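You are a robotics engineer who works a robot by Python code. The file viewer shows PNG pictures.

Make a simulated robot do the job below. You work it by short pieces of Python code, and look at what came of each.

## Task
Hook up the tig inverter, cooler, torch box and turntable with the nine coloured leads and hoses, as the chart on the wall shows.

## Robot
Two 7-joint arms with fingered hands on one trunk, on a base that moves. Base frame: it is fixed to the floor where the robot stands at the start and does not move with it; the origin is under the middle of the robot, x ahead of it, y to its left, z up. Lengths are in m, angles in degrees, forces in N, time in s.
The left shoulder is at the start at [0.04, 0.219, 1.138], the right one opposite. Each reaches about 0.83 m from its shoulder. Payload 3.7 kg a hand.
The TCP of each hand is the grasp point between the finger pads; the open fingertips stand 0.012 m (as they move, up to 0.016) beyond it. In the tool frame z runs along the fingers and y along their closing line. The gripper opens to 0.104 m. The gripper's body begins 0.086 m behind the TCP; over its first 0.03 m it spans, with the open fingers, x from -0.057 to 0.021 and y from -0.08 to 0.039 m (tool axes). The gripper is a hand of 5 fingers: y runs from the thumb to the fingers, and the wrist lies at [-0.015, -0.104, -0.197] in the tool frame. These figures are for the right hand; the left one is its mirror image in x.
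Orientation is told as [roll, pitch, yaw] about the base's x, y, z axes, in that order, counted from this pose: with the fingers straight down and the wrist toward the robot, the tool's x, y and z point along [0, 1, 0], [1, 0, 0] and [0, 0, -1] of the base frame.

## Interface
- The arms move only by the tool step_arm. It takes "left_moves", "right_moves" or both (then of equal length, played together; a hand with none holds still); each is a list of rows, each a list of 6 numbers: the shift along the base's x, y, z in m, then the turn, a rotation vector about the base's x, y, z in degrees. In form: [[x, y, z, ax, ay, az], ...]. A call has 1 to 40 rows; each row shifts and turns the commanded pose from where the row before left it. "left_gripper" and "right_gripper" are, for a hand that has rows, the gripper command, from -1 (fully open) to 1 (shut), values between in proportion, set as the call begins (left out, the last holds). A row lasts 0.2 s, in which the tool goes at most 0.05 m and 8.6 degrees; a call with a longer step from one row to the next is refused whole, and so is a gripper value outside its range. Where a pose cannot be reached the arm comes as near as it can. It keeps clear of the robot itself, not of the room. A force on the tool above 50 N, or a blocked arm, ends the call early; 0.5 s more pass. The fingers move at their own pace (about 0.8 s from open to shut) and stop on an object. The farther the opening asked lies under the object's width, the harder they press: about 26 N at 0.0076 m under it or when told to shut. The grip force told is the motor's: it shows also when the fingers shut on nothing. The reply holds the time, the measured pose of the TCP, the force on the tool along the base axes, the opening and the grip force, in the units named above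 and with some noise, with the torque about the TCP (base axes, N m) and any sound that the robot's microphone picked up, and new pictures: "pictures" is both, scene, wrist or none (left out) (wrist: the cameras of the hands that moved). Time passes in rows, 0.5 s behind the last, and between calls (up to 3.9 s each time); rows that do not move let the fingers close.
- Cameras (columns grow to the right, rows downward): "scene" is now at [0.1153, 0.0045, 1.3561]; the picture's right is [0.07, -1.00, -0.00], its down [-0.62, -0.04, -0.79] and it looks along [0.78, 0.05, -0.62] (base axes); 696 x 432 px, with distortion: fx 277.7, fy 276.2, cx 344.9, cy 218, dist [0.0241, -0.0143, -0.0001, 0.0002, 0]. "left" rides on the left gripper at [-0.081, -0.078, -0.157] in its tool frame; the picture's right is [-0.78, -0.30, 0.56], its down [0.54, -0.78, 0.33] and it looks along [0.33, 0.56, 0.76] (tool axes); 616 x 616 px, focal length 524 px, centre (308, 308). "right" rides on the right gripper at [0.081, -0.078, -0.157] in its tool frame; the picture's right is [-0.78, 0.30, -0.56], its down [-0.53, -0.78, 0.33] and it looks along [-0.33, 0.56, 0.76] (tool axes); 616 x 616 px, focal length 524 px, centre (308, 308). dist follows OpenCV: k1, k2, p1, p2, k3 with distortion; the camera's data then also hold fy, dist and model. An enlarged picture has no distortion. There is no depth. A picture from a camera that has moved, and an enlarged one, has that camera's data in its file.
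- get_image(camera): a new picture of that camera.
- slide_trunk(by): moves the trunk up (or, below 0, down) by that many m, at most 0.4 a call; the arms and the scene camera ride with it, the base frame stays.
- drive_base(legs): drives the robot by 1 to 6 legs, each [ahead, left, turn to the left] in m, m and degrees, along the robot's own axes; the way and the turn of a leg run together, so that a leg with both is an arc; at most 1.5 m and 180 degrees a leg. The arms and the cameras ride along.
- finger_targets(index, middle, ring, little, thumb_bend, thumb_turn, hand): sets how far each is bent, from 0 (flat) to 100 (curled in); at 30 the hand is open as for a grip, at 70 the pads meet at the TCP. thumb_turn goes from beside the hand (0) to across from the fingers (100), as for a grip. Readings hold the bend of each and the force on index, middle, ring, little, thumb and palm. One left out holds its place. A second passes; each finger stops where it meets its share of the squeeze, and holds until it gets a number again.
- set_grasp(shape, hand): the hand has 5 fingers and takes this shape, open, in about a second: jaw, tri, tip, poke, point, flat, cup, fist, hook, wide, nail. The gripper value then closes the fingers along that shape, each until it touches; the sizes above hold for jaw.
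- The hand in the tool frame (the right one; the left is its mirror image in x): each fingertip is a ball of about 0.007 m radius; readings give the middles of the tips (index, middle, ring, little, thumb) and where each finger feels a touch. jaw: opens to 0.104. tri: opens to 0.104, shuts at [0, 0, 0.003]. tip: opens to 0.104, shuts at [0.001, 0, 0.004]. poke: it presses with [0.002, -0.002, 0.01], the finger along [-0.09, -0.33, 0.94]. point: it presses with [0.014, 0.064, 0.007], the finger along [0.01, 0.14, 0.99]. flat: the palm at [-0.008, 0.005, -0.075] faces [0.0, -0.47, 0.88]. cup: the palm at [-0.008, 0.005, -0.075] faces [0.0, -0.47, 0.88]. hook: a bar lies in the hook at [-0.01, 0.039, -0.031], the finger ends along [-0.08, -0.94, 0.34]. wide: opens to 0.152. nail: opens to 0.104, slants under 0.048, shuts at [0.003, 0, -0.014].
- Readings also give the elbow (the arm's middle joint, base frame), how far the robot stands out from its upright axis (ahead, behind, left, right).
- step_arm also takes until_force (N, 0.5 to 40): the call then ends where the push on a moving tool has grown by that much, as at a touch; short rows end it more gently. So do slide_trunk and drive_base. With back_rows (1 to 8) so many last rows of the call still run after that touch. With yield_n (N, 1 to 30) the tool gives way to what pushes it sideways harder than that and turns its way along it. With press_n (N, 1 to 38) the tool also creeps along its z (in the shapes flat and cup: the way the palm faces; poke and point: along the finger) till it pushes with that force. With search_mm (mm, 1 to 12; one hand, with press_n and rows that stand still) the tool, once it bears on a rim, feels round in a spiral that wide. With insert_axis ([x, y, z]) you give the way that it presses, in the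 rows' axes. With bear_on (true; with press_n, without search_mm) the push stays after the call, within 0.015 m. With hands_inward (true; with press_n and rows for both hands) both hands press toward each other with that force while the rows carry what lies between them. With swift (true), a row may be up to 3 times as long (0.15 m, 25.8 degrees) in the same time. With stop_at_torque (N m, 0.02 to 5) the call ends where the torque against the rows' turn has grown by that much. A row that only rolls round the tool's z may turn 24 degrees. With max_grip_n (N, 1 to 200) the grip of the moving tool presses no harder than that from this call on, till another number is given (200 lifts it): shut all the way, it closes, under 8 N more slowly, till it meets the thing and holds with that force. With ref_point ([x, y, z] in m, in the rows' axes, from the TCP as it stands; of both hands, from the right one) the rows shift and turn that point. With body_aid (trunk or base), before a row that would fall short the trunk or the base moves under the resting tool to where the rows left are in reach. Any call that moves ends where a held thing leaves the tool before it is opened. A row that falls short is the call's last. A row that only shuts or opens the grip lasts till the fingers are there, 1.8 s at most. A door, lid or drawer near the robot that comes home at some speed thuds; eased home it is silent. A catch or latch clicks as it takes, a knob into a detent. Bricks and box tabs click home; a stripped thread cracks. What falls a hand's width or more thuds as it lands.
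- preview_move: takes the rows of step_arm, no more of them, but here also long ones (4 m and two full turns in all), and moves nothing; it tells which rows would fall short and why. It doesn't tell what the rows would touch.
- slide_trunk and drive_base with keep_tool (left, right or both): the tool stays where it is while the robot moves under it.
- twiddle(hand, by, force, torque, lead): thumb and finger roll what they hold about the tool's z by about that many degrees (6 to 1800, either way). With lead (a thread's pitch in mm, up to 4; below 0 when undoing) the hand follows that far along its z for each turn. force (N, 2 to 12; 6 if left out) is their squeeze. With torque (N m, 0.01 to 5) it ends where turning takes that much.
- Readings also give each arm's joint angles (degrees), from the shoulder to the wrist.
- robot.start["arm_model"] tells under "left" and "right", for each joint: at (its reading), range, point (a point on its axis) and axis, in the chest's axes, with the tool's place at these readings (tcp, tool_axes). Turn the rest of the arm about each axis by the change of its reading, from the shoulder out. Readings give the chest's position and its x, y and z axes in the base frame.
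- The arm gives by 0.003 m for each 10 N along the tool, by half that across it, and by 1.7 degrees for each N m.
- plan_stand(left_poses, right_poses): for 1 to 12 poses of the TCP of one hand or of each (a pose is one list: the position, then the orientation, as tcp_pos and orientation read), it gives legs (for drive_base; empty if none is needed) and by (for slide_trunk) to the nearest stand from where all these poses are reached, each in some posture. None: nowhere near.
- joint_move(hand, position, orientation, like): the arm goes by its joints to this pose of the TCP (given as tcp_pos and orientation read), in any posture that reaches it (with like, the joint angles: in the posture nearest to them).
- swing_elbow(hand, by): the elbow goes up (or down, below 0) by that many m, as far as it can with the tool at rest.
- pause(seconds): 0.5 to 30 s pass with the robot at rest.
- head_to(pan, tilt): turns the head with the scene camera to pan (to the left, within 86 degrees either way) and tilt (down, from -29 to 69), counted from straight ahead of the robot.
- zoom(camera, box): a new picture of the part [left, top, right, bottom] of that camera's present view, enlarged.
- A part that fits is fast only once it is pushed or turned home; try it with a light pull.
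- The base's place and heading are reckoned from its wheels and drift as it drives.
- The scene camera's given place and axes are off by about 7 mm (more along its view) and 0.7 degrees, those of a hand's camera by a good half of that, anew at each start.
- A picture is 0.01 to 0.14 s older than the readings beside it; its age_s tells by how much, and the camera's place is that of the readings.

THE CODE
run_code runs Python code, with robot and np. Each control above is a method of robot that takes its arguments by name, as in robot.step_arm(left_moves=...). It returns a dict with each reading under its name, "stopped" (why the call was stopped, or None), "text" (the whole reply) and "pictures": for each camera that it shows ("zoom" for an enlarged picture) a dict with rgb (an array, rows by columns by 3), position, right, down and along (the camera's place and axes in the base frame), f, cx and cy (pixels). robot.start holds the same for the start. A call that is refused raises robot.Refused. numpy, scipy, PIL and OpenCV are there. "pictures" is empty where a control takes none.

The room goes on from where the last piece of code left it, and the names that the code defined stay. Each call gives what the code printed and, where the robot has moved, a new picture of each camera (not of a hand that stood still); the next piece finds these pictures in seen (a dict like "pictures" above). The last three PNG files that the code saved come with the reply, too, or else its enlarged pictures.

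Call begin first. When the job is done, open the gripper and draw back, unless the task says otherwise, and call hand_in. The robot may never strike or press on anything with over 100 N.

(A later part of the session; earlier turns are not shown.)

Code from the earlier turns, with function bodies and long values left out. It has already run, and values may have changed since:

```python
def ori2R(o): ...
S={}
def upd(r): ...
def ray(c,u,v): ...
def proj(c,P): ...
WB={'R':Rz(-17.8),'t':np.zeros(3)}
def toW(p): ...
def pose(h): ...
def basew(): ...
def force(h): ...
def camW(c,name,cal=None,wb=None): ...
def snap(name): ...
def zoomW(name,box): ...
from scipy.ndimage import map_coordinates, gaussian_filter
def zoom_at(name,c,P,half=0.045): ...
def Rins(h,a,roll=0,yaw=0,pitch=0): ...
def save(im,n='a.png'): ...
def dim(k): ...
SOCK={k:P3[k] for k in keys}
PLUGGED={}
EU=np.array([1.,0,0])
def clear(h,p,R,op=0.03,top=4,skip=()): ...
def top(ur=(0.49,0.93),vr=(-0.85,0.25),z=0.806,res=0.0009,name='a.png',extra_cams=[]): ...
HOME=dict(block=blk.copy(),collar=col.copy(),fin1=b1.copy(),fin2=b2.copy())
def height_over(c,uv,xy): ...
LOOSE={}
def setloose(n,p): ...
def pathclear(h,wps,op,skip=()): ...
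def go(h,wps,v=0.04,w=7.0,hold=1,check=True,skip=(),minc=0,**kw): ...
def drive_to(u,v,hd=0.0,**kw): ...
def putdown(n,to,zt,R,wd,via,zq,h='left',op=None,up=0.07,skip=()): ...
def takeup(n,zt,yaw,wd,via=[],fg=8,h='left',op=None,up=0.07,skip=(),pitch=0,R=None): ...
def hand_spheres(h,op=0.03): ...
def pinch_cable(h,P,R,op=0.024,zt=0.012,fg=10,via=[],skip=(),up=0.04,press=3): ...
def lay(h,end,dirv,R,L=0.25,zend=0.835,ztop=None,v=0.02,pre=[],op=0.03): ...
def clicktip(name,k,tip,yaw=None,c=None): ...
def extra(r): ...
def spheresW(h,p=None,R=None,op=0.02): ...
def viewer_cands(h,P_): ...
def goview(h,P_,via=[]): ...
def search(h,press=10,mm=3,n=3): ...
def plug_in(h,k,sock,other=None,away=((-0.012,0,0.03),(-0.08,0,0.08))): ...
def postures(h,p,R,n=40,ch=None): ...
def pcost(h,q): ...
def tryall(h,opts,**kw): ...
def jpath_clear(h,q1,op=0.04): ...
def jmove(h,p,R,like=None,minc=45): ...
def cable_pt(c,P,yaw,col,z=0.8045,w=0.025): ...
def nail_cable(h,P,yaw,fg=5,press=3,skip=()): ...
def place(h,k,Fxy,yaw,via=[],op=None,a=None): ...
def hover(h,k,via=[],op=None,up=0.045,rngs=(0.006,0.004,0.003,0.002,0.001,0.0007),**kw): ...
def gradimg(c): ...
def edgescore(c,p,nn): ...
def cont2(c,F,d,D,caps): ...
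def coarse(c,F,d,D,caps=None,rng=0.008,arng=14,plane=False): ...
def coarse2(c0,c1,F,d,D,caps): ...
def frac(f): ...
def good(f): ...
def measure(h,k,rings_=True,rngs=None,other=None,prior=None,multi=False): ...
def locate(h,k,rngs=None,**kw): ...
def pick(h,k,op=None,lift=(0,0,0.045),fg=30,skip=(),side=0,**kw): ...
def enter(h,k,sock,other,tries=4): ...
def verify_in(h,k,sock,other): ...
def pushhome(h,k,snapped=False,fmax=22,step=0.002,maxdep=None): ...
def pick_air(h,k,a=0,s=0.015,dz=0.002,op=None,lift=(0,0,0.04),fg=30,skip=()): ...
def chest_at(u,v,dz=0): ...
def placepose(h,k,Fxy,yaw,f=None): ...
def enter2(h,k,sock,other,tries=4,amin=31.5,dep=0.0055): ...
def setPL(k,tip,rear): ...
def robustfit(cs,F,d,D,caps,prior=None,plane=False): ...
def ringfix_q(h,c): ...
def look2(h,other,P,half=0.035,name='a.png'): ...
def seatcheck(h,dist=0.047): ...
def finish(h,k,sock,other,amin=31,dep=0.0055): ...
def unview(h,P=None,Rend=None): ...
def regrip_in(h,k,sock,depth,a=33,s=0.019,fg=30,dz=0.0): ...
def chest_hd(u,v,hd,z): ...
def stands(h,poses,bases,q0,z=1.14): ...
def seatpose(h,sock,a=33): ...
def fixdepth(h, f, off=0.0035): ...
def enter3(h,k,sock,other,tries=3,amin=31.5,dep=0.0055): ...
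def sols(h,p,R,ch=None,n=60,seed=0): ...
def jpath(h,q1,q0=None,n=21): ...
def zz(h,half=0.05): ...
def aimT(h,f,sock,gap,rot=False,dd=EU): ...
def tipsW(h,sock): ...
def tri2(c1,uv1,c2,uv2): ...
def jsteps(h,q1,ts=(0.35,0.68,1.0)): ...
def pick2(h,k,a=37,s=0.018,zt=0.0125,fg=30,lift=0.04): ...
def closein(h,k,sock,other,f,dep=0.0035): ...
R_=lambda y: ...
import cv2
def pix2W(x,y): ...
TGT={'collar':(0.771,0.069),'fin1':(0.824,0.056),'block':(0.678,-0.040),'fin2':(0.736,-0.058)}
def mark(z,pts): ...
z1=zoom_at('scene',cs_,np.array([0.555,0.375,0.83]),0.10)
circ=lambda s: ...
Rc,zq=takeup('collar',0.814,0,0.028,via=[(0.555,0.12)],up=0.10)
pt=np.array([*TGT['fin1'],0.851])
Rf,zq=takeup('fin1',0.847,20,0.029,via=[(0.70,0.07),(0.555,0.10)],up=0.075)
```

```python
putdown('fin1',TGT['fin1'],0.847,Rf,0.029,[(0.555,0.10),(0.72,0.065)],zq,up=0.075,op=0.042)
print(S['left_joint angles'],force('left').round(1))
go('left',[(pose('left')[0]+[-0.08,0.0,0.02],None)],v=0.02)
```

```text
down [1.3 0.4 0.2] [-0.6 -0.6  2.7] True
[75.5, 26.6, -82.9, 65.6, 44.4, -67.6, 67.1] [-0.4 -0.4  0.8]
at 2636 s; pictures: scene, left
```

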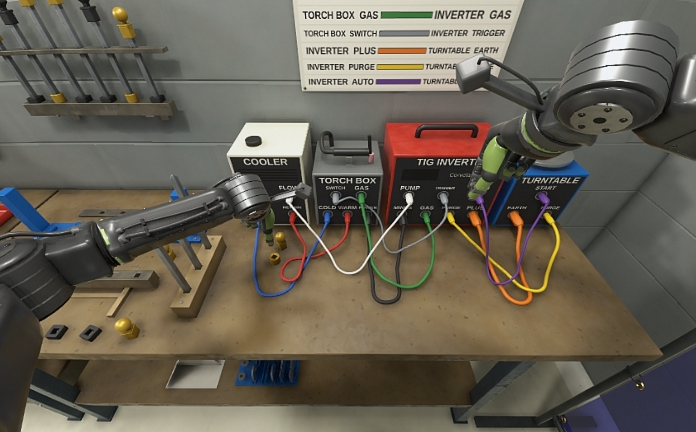

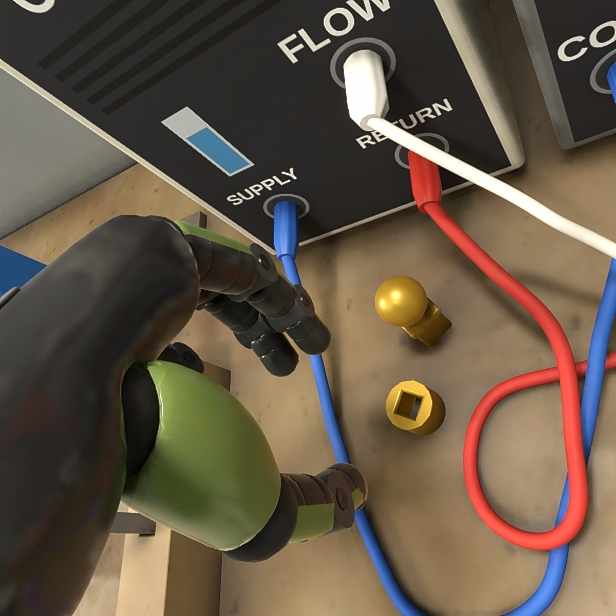

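```python
Rb,zq=takeup('block',0.810,-14,0.028,via=[(0.555,0.10)],up=0.10)
print(S['left_joint angles'])
```

```text
at [ 1.8  0.5 -1.1] [-0.2 -0.2  0. ] [0.1, 0.0, 0.0, 0.1, 0.0, 0.0]
shut 0.0242 [2.9, 4.1, 0.0, 0.0, 7.1, 0.1] []
lifted 0.0241 [2.9, 4.0, 0.0, 0.0, 7.0, 0.0]
[61.5, 92.4, -85.2, 78.0, 125.5, -37.5, -48.4]
at 2651 s; pictures: scene, left
```

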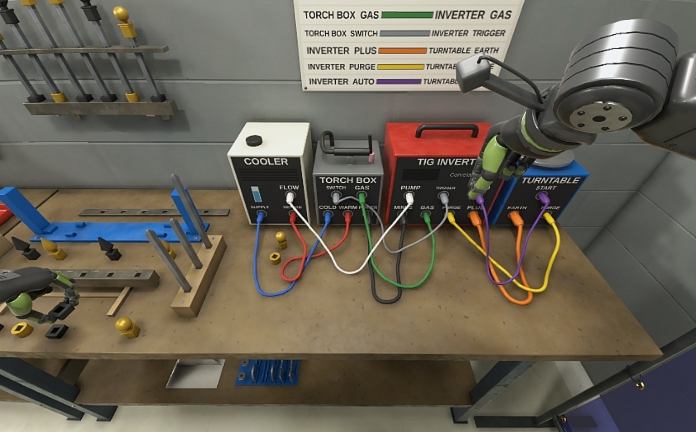

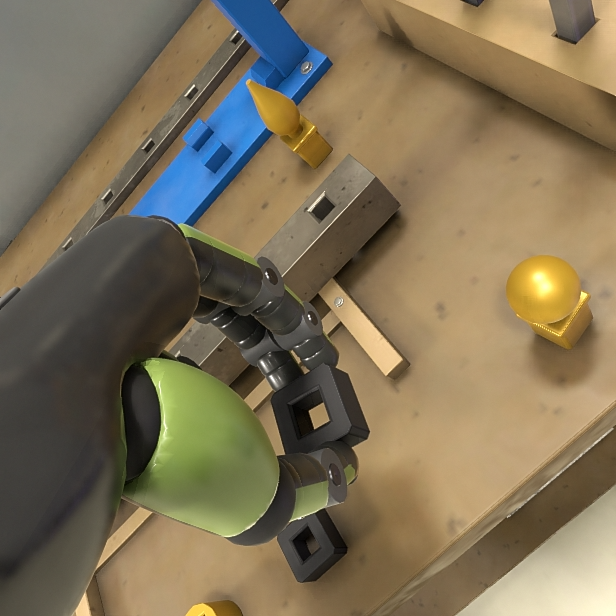

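```python
putdown('block',TGT['block'],0.810,Rb,0.028,[(0.555,0.08)],zq,up=0.10,op=0.042)
i1=snap('left')['rgb'];save(i1,'a.png')
Rf2=ori2R([0,0,0]);pt=np.array([*TGT['fin2'],0.851]);print(clear('left',pt,Rf2,0.043,3))
Rf2,zq=takeup('fin2',0.847,0,0.029,via=[(0.555,0.08)],up=0.075)
```

```text
down [-1.8 -1.7  0.7] [-0.1  0.3  1.7] True
[(27, 'thumb', 'block'), (39, 'idx', 'table'), (39, 'mid', 'table')]
at [-1.7 -0.6  0.7] [-0.3 -0.1  0.1] [0.1, 0.0, 0.0, 0.0, 0.0, 0.1]
shut 0.0244 [2.3, 2.8, 0.0, 0.0, 5.1, 0.0] []
lifted 0.0236 [2.9, 3.7, 0.1, 0.1, 6.8, 0.0]
at 2681 s; pictures: scene, left, a.png
```

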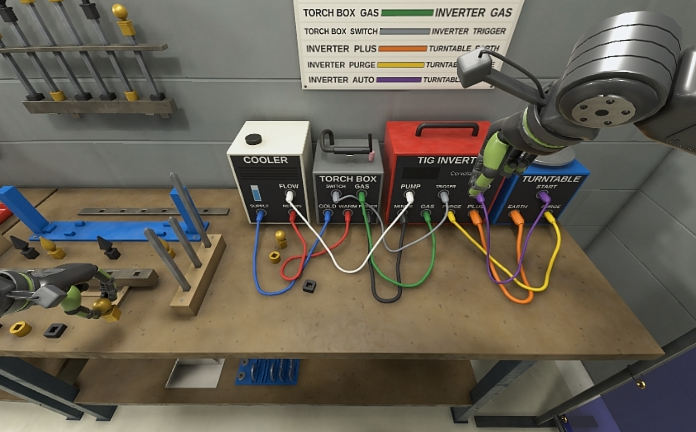

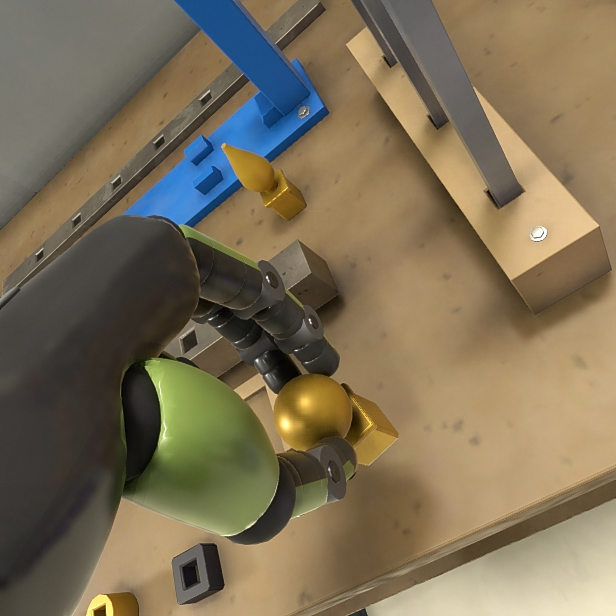

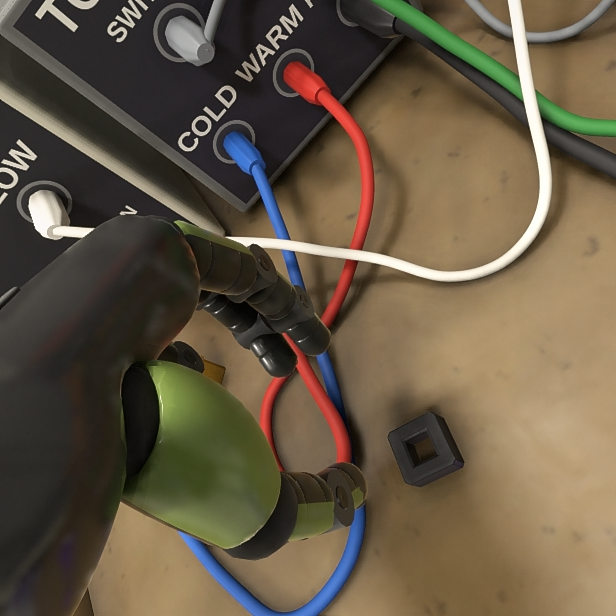

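```python
putdown('fin2',TGT['fin2'],0.847,Rf2,0.029,[(0.555,0.08),(0.66,-0.058)],zq,up=0.075,op=0.041)
i1=snap('left')['rgb']
go('left',[(np.array([0.66,-0.03,0.98]),None),(np.array([0.56,0.08,1.10]),None)],v=0.025)
im=top(ur=(0.60,0.93),vr=(-0.22,0.2),name=None,res=0.0004);im=np.ascontiguousarray(np.array(im))
for n,P in HOME.items():
    x,y=int((0.2-P[1])/0.0004),int((0.93-P[0])/0.0004);cv2.circle(im,(x,y),int(0.05/0.0004),(255,255,0),1);cv2.circle(im,(x,y),4,(255,255,0),-1);cv2.putText(im,n,(x+6,y),0,0.5,(255,255,0),1)
save(im,'a.png');save(i1,'b.png')
```

```text
down [ 1.2  0.6 -0.5] [ 0.7 -0.4  0. ] True
at 2700 s; pictures: scene, left, a.png, b.png
```

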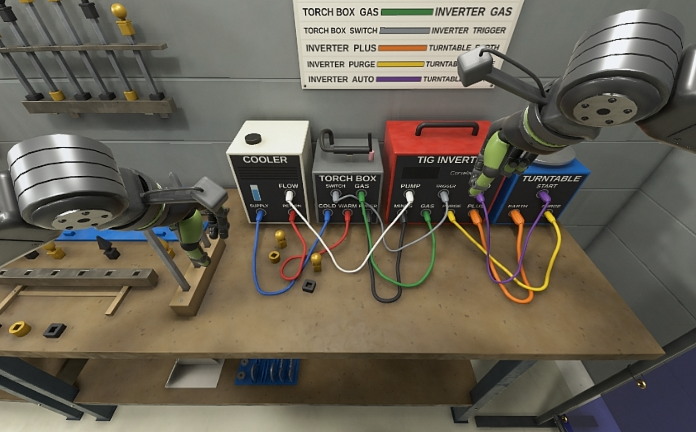

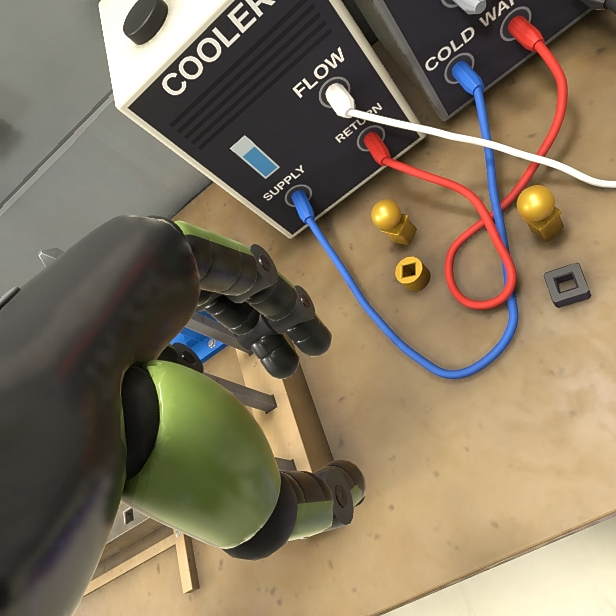

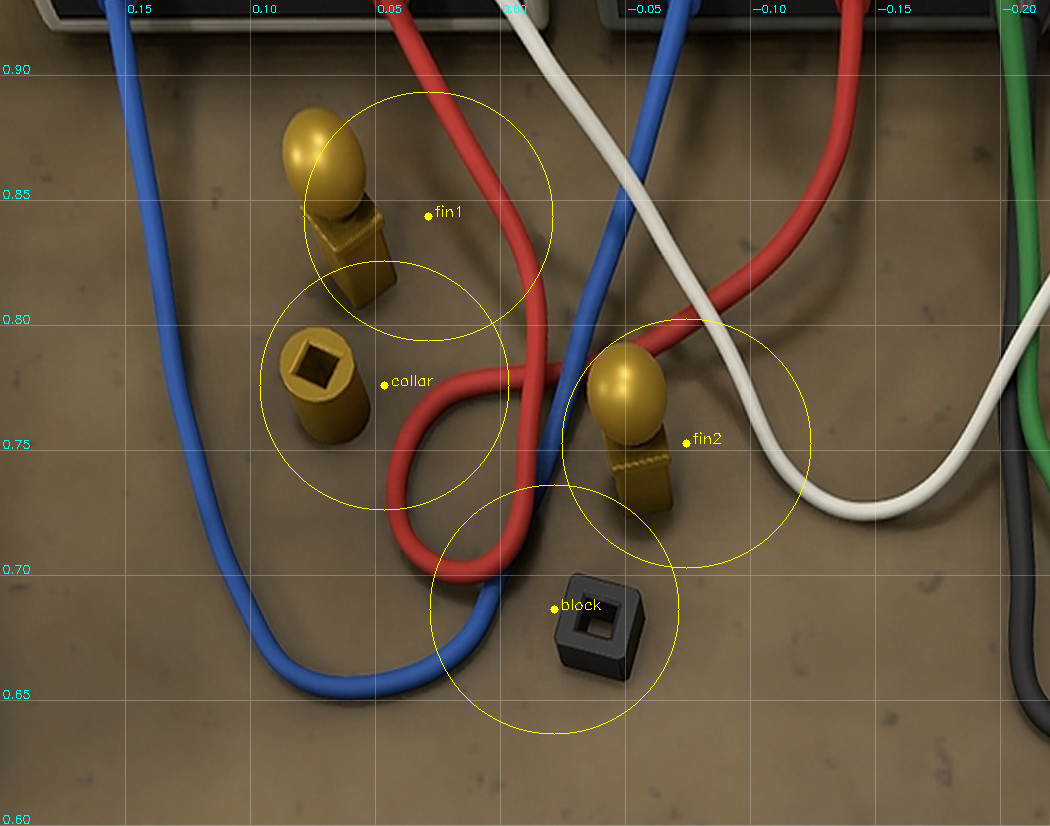

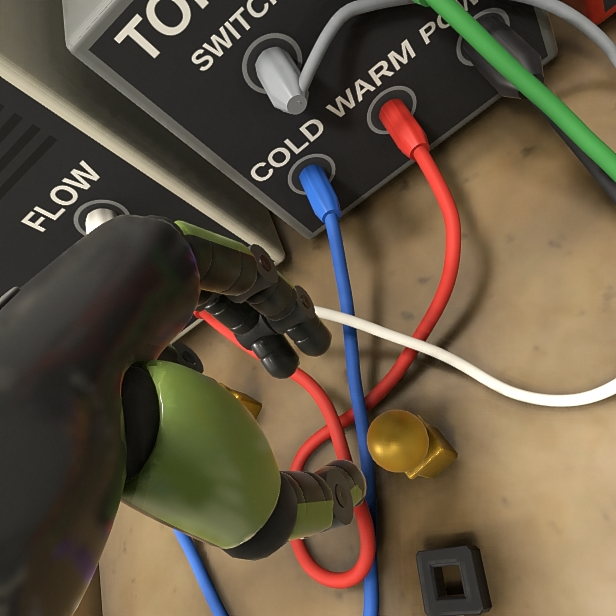

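```python
go('right',[(np.array([0.58,-0.47,1.12]),Rins('right',5,0,80))])
st=robot.start['pictures'];print(list(st),st['scene']['position'])
s0=st['scene']['rgb'];cs_=snap('scene')
save(np.vstack([cv2.resize(s0,(1392,864),interpolation=cv2.INTER_CUBIC),cv2.resize(cs_['rgb'],(1392,864),interpolation=cv2.INTER_CUBIC)]),'a.png')
r=upd(robot.head_to(pan=-10,tilt=8));save(r['pictures']['scene']['rgb'],'b.png')
import os;print(sorted([f for f in os.listdir('.') if f.endswith('.png')])[:30])
```

```text
['scene', 'right', 'left'] [0.1153 0.0045 1.3561]
['a.png', 'b.png', 'c.png', 'chart.png']
at 2703 s; pictures: scene, right, a.png, b.png
```

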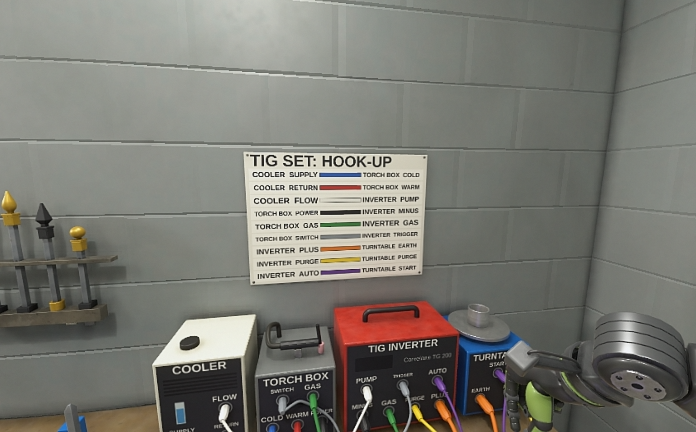

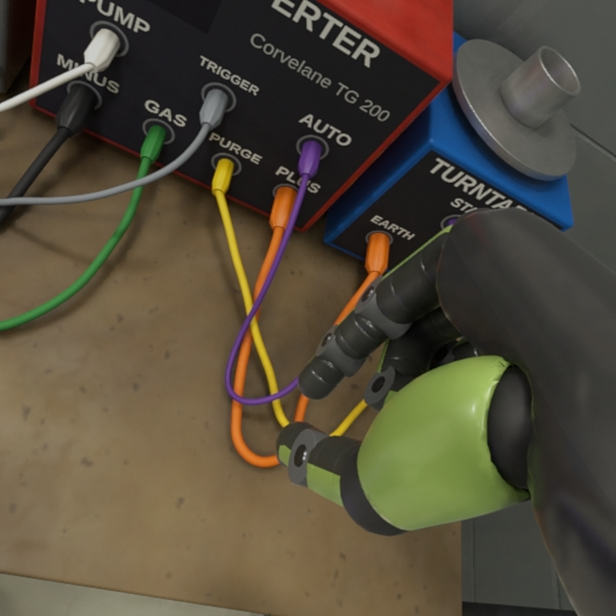

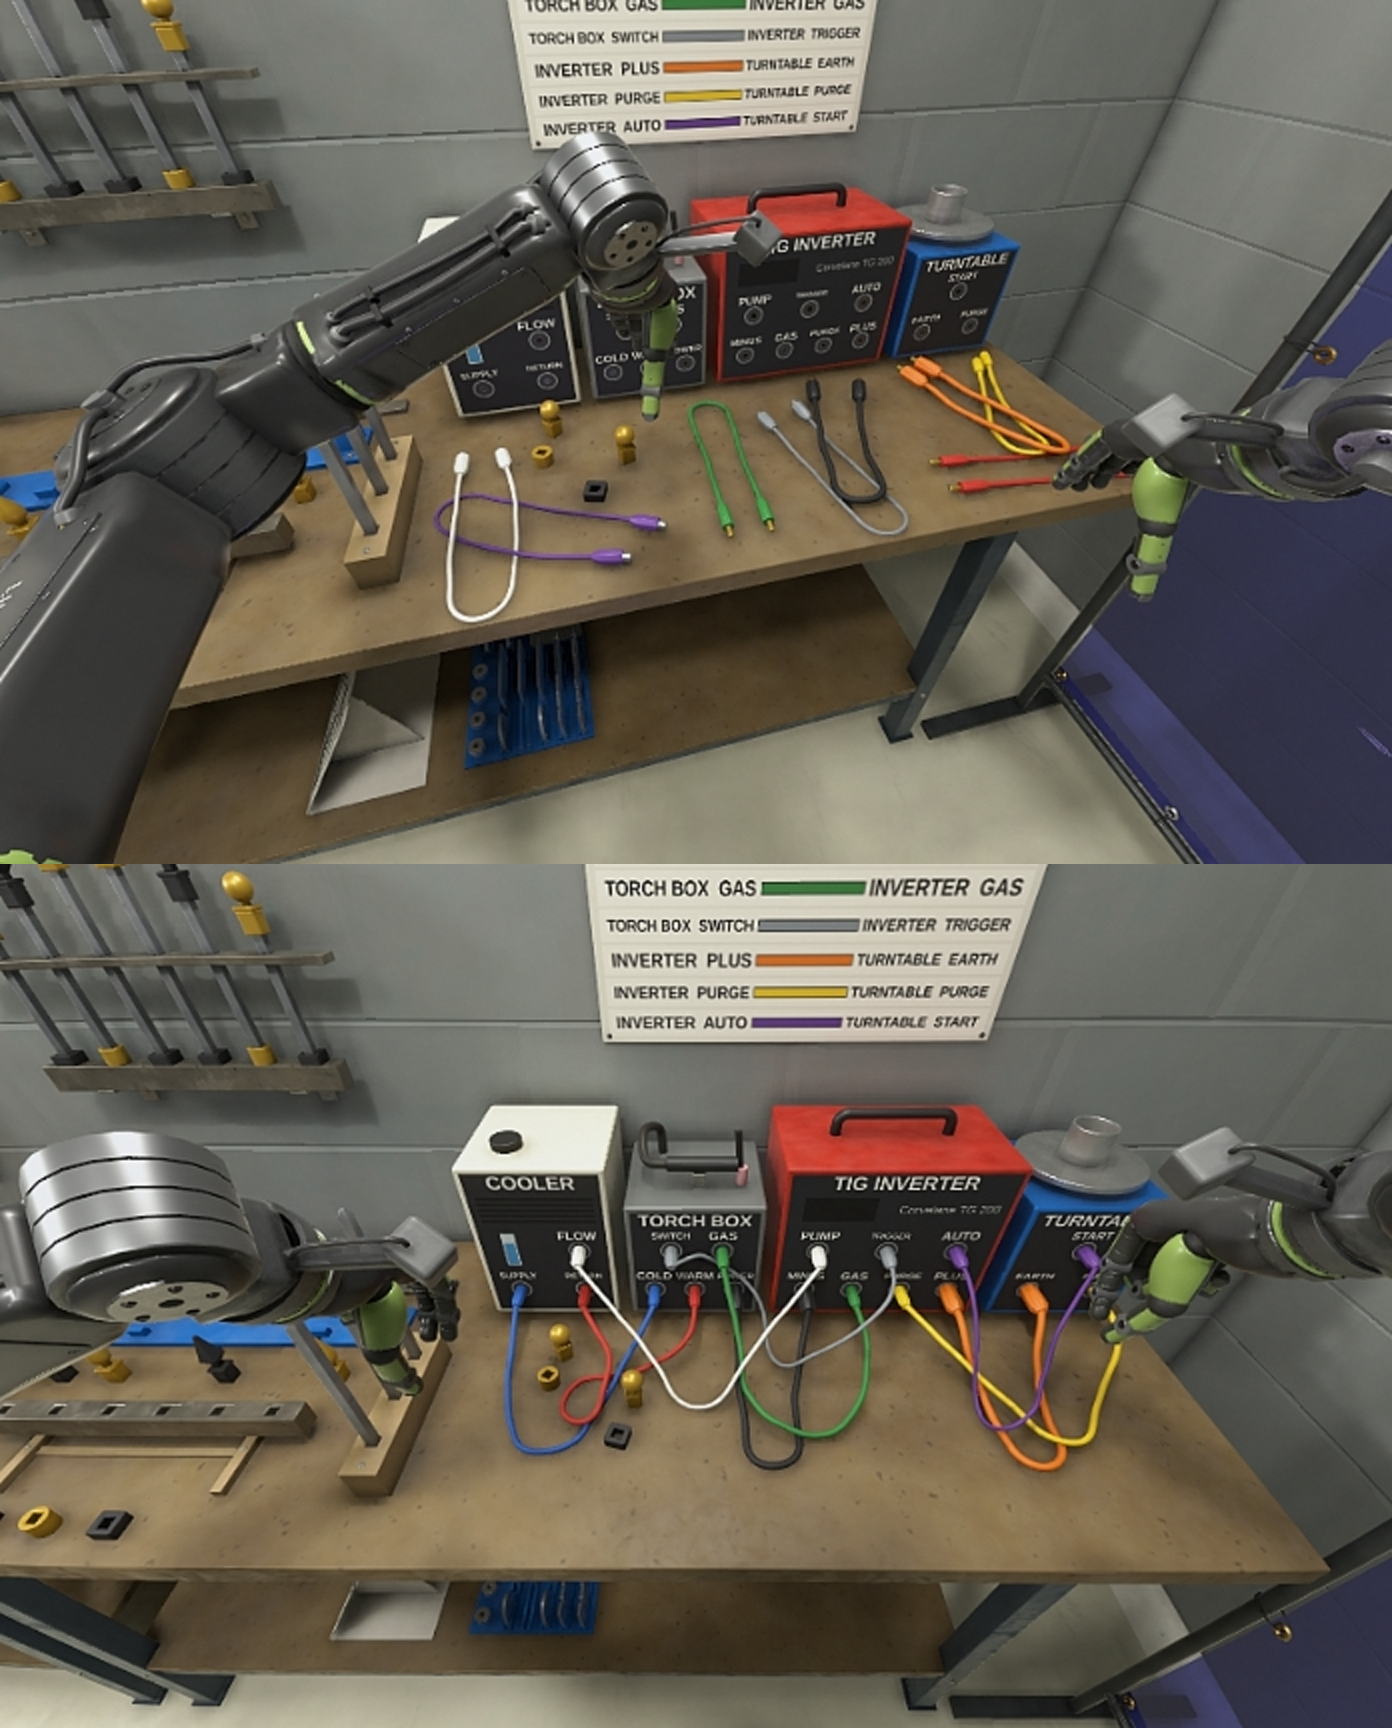

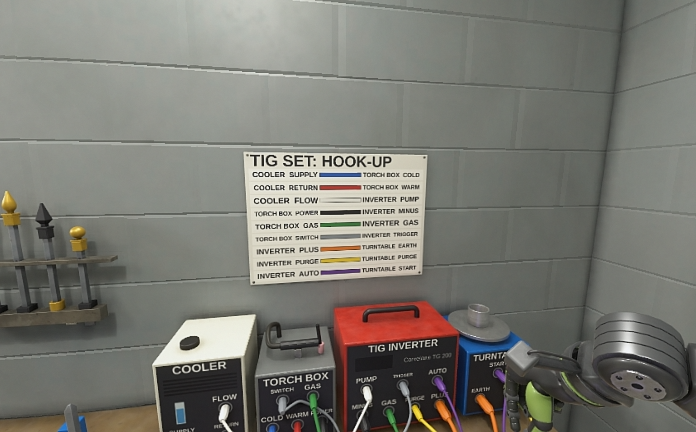

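```python
upd(robot.head_to(pan=0,tilt=42))
cs_=snap('scene');zs=zoom_at('scene',cs_,np.array([0.76,0.0,0.83]),0.10)
a=cv2.resize(s0[190:262,255:330],(750,720),interpolation=cv2.INTER_LANCZOS4)
save(np.hstack([a,cv2.resize(st['left']['rgb'],(720,720))]),'a.png');save(zs['rgb'],'b.png')
print({k_:(np.round(v_,3) if k_!='rgb' else None) for k_,v_ in st['scene'].items() if k_ in('position','right','down','along','f','cx','cy')})
print(WB)
```

```text
{'position': array([0.115, 0.004, 1.356]), 'right': array([ 0.066, -0.998, -0.001]), 'down': array([-0.618, -0.04 , -0.785]), 'along': array([ 0.784,  0.053, -0.619]), 'f': np.float64(277.7), 'cx': np.float64(344.9), 'cy': np.float64(218.0)}
{'R': array([[ 0.9476,  0.3195,  0.    ],
       [-0.3195,  0.9476,  0.    ],
       [ 0.    ,  0.    ,  1.    ]]), 't': array([0.0013, 0.0151, 0.    ])}
at 2705 s; pictures: scene, a.png, b.png
```

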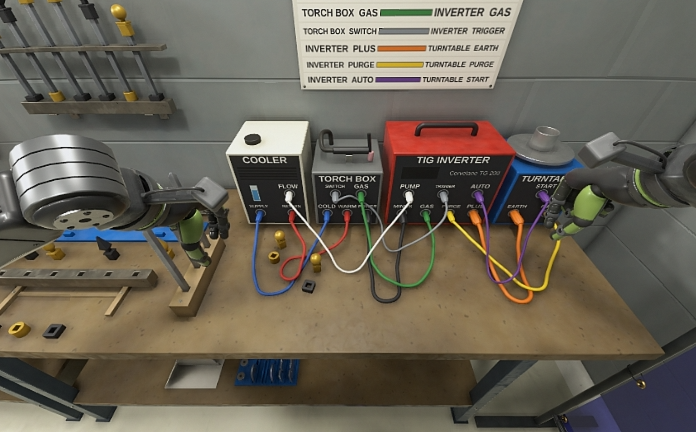

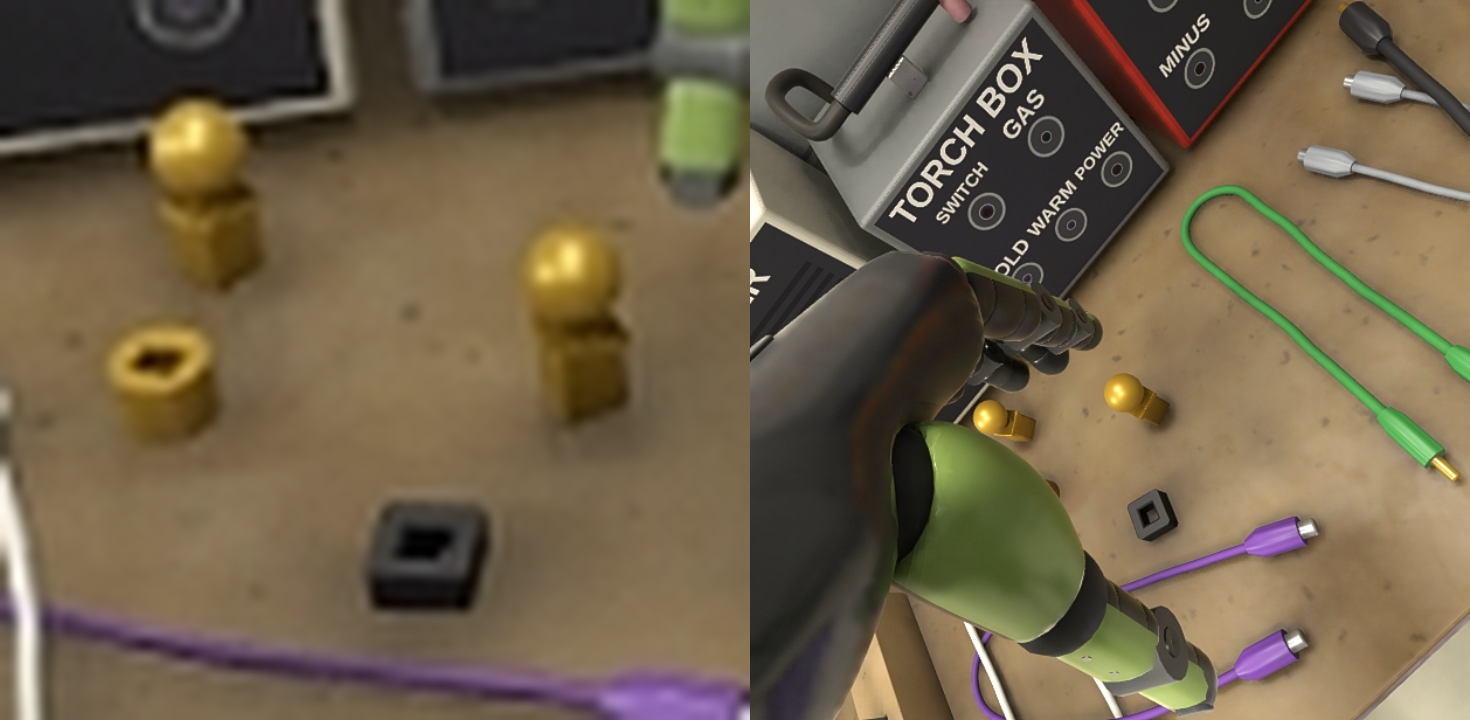

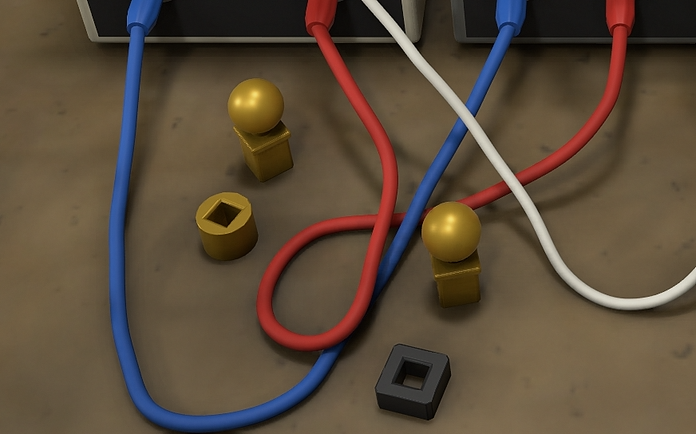

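```python
c0=camW(st['scene'],'scene')
def patch(c,P,half=0.02,n=200):
    g=np.linspace(half,-half,n);U,V=np.meshgrid(P[0]+g,P[1]+g,indexing='ij');X=np.stack([U,V,np.full_like(U,P[2])],-1).reshape(-1,3);uv=proj(c,X)
    return np.stack([map_coordinates(c['rgb'][...,i].astype(float),[uv[:,1],uv[:,0]],order=3) for i in range(3)],1).reshape(n,n,3).clip(0,255).astype(np.uint8)
def onz(c,uv,z):
    o,d=ray(c,*uv);return o+d*(z-o[2])/d[2]
P0=onz(c0,(255+16.2-0.5,190+36.0-0.5),0.8241);P1=onz(zs,(223,212),0.8241);print(P0,P1,HOME['collar'])
ims=[patch(c0,P0,n=400),patch(cs_,P1,n=400),patch(zs,P1,n=400)]
save(np.hstack(ims),'a.png')
old=[]
for n_,v_ in list(globals().items()):
    vs=v_ if isinstance(v_,(list,tuple)) else (list(v_.values()) if isinstance(v_,dict) and 'rgb' not in v_ else [v_])
    for i,x in enumerate(vs[:50]):
        if isinstance(x,dict) and 'rgb' in x and 'position' in x and 'along' in x:
            uv=proj(x,np.array([HOME['collar']]))[0];H,W_=x['rgb'].shape[:2]
            if 0<uv[0]<W_ and 0<uv[1]<H and (HOME['collar']-np.array(x['position']))@np.array(x['along'])>0: old.append((n_,i,x));print(n_,i,round(float(x['f'])),np.round(x['position'],2),x.get('name'))
```

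```text
[0.7774 0.0427 0.8241] [0.7698 0.0677 0.8241] [0.7757 0.0464 0.8241]
seen 0 278 [ 0.3  -0.06  1.43] None
start_pics 0 278 [0.12 0.   1.36] None
start_pics 2 524 [ 0.51 -0.01  1.21] None
sc1 0 278 [ 0.12 -0.    1.36] None
L0 0 524 [ 0.51 -0.01  1.21] None
sc0 0 278 [0.12 0.   1.36] None
sc2 0 278 [ 0.11 -0.04  1.36] None
sc3 0 278 [0.09 0.07 1.36] None
sc4 0 278 [0.09 0.07 1.37] None
sc5 0 278 [0.1  0.02 1.37] None
sc6 0 278 [ 0.26 -0.24  1.37] scene
s5 0 278 [ 0.11 -0.01  1.37] scene
c 0 524 [ 0.78 -0.06  1.12] left
c0 0 278 [ 0.11 -0.01  1.36] scene
Z0 0 278 [ 0.26 -0.24  1.35] scene
Z0 4 836 [ 0.26 -0.24  1.35] scene
f 6 524 [ 0.86 -0.05  1.12] left
SV 5 1669 [ 0.26 -0.24  1.35] scene
SV 6 1669 [ 0.26 -0.24  1.35] scene
cl 0 524 [ 0.63 -0.06  1.34] left
hc 0 524 [ 0.5  -0.2   1.14] left
cs_ 0 278 [ 0.26 -0.14  1.44] scene
REFL 0 896 [ 0.55 -0.21  1.14] left
Zs 0 836 [ 0.26 -0.24  1.35] scene
REFL2 0 1290 [ 0.6  -0.26  1.16] left
cl2 0 524 [0.57 0.   1.14] left
REFL3 0 1024 [0.57 0.   1.14] left
Zp 0 634 [ 0.32 -0.12  1.35] scene
cbS 0 278 [ 0.3  -0.07  1.44] scene
cS 0 278 [0.25 0.13 1.45] scene
zs 0 1502 [ 0.26 -0.14  1.44] scene
zl 0 1040 [ 0.63 -0.06  1.34] left
c2 0 524 [ 0.63 -0.06  1.34] left
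st 0 278 [0.12 0.   1.36] None
st 2 524 [ 0.51 -0.01  1.21] None
at 2705 s; pictures: a.png
```

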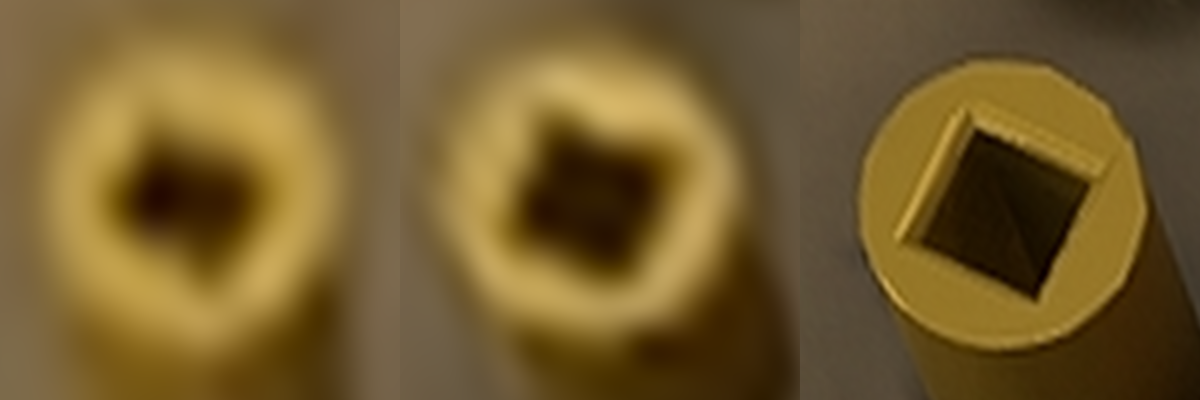

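```python
go('right',[(np.array([0.50,-0.56,1.12]),Rins('right',5,0,85))])
upd(robot.pause(seconds=1.0));cs_=snap('scene');tiles=[]
print(len(PLUGGED),PLUGGED)
order=['c_supply','t_cold','c_return','t_warm','c_flow','i_pump','t_power','i_minus','t_gas','i_gas','t_switch','i_trigger','i_plus','u_earth','i_purge','u_purge','i_auto','u_start']
for s_ in order:
    D=dim(PLUGGED[s_]);z=zoom_at('scene',cs_,SOCK[s_]-0.018*EU,0.035);uv=proj(z,np.array([SOCK[s_]-0.018*EU]))[0]
    im=np.ascontiguousarray(z['rgb'].copy());t=np.linspace(0,2*np.pi,16,endpoint=False)
    for dist,r_ in((0,0.0165),(D[1]+D[2],D[3])):
        for q in proj(z,SOCK[s_]-dist*EU+r_*np.c_[0*t,np.cos(t),np.sin(t)]):cv2.circle(im,(int(round(q[0])),int(round(q[1]))),1,(0,255,255),-1)
    w=int(0.042*z['f']/np.linalg.norm(SOCK[s_]-z['position'])*1.15);M=np.float32([[120/w,0,120-uv[0]*120/w],[0,120/w,130-uv[1]*120/w]])
    tl=cv2.warpAffine(im,M,(240,240),flags=cv2.INTER_CUBIC);cv2.putText(tl,s_,(3,234),0,0.5,(255,255,255),1);tiles.append(tl)
save(np.vstack([np.hstack(tiles[i:i+6]) for i in(0,6,12)]),'a.png')
```

```text
18 {'i_plus': 'orange1', 'u_earth': 'orange2', 'u_purge': 'yellow2', 't_power': 'black1', 'i_minus': 'black2', 'i_purge': 'yellow1', 'i_gas': 'green1', 'i_auto': 'purple1', 'u_start': 'purple2', 't_warm': 'red2', 'c_return': 'red1', 'c_supply': 'blue2', 't_cold': 'blue1', 'i_trigger': 'grey1', 't_switch': 'grey2', 't_gas': 'green2', 'i_pump': 'white2', 'c_flow': 'white1'}
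at 2707 s; pictures: scene, right, a.png
```

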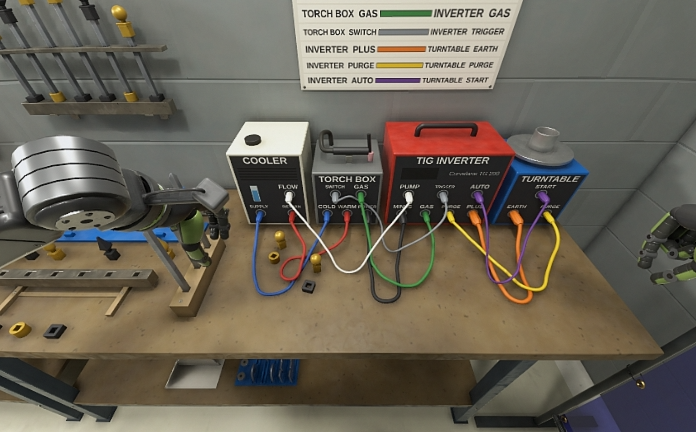

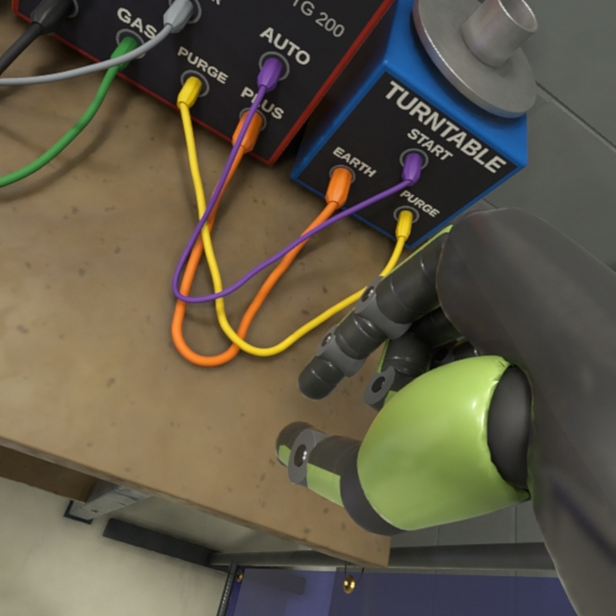

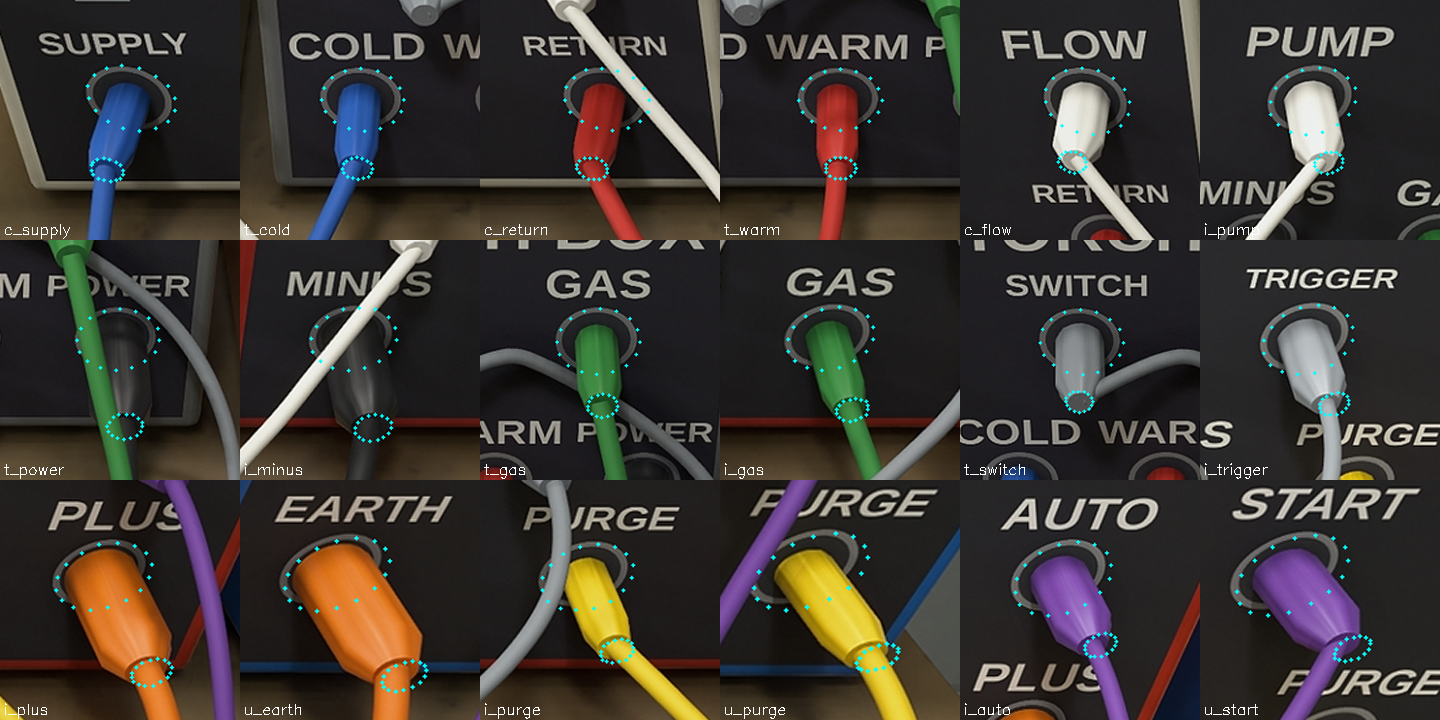

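```python
r=drive_to(0.05,-0.14,0);print(r['stopped'],basew())
r=upd(robot.step_arm(left_moves=[[0]*6]*4,right_moves=[[0]*6]*4,left_gripper=-1,right_gripper=-1))
r=upd(robot.pause(seconds=5));print(extra(r),S['left_opening'],S['right_opening'],force('left').round(1),force('right').round(1),pose('left')[0],pose('right')[0])
cs_=snap('scene'); z=zoomW('scene',[215,105,575,295]); save(cv2.resize(z['rgb'],None,fx=1.8,fy=1.8,interpolation=cv2.INTER_CUBIC),'a.png')
```

```text
None (np.float64(0.05118530292921304), np.float64(-0.13753522068385646), np.float64(-0.13256178293135434))
[] 0.0957 0.0967 [-0.7 -0.1  0.2] [ 0.5 -0.8  0.1] [0.46   0.0776 1.1003] [ 0.3994 -0.5625  1.1217]
at 2721 s; pictures: scene, right, left, a.png
```

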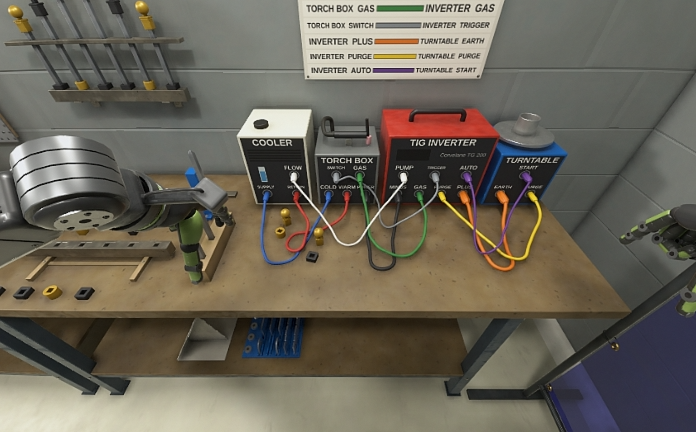

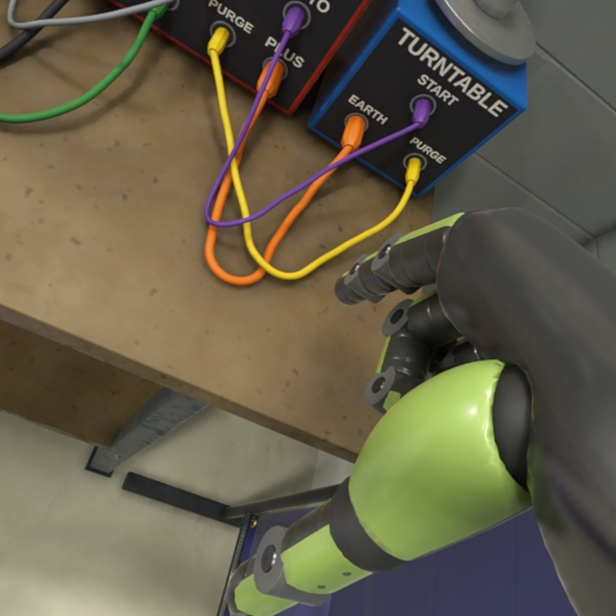

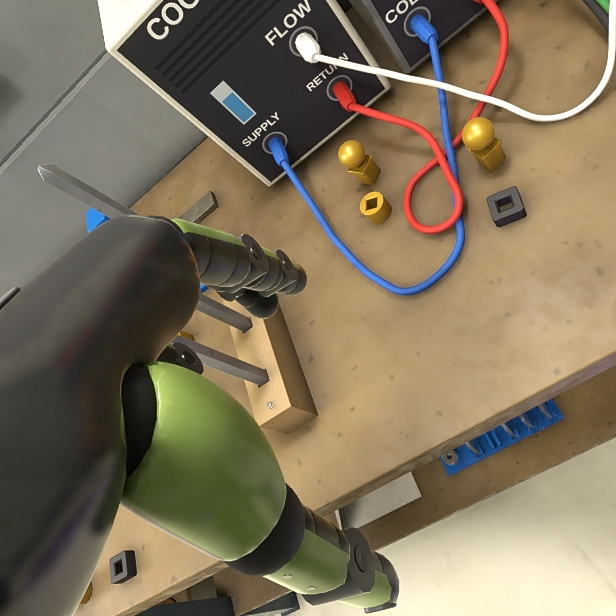

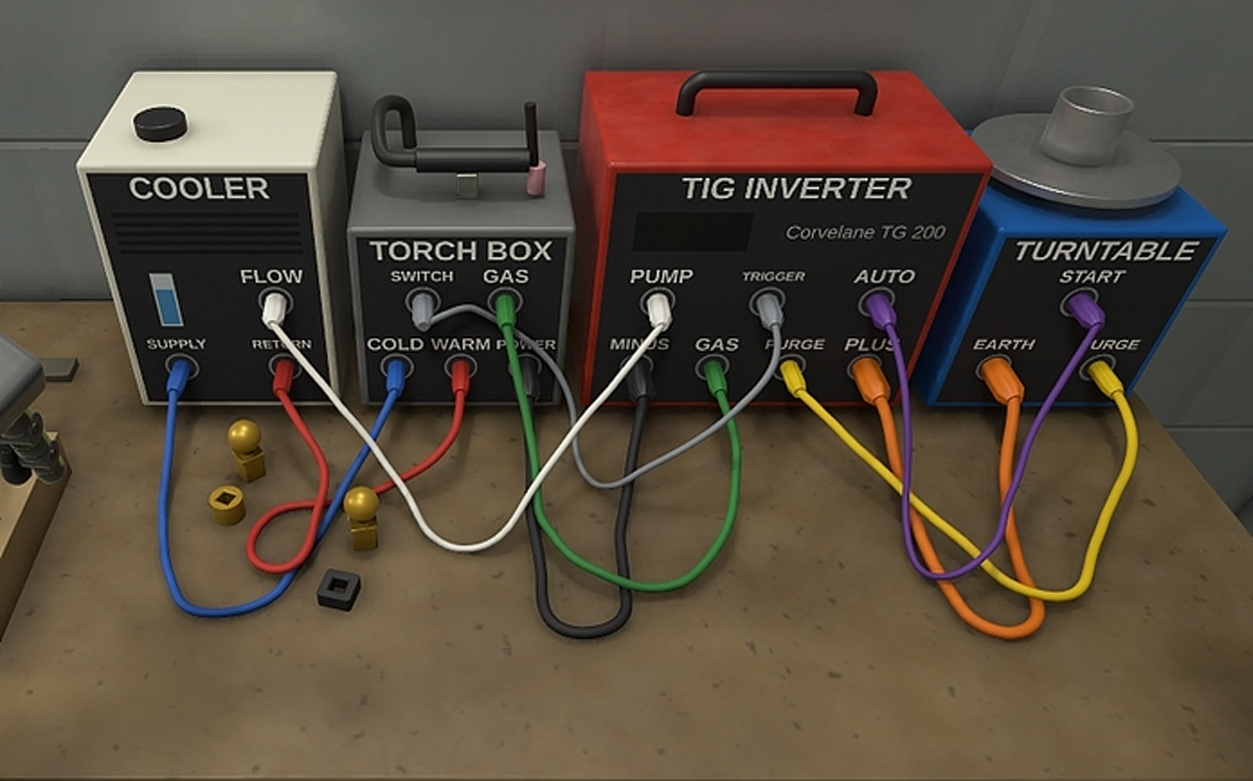

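Request:
hand_in()

```text
Handed in.
```

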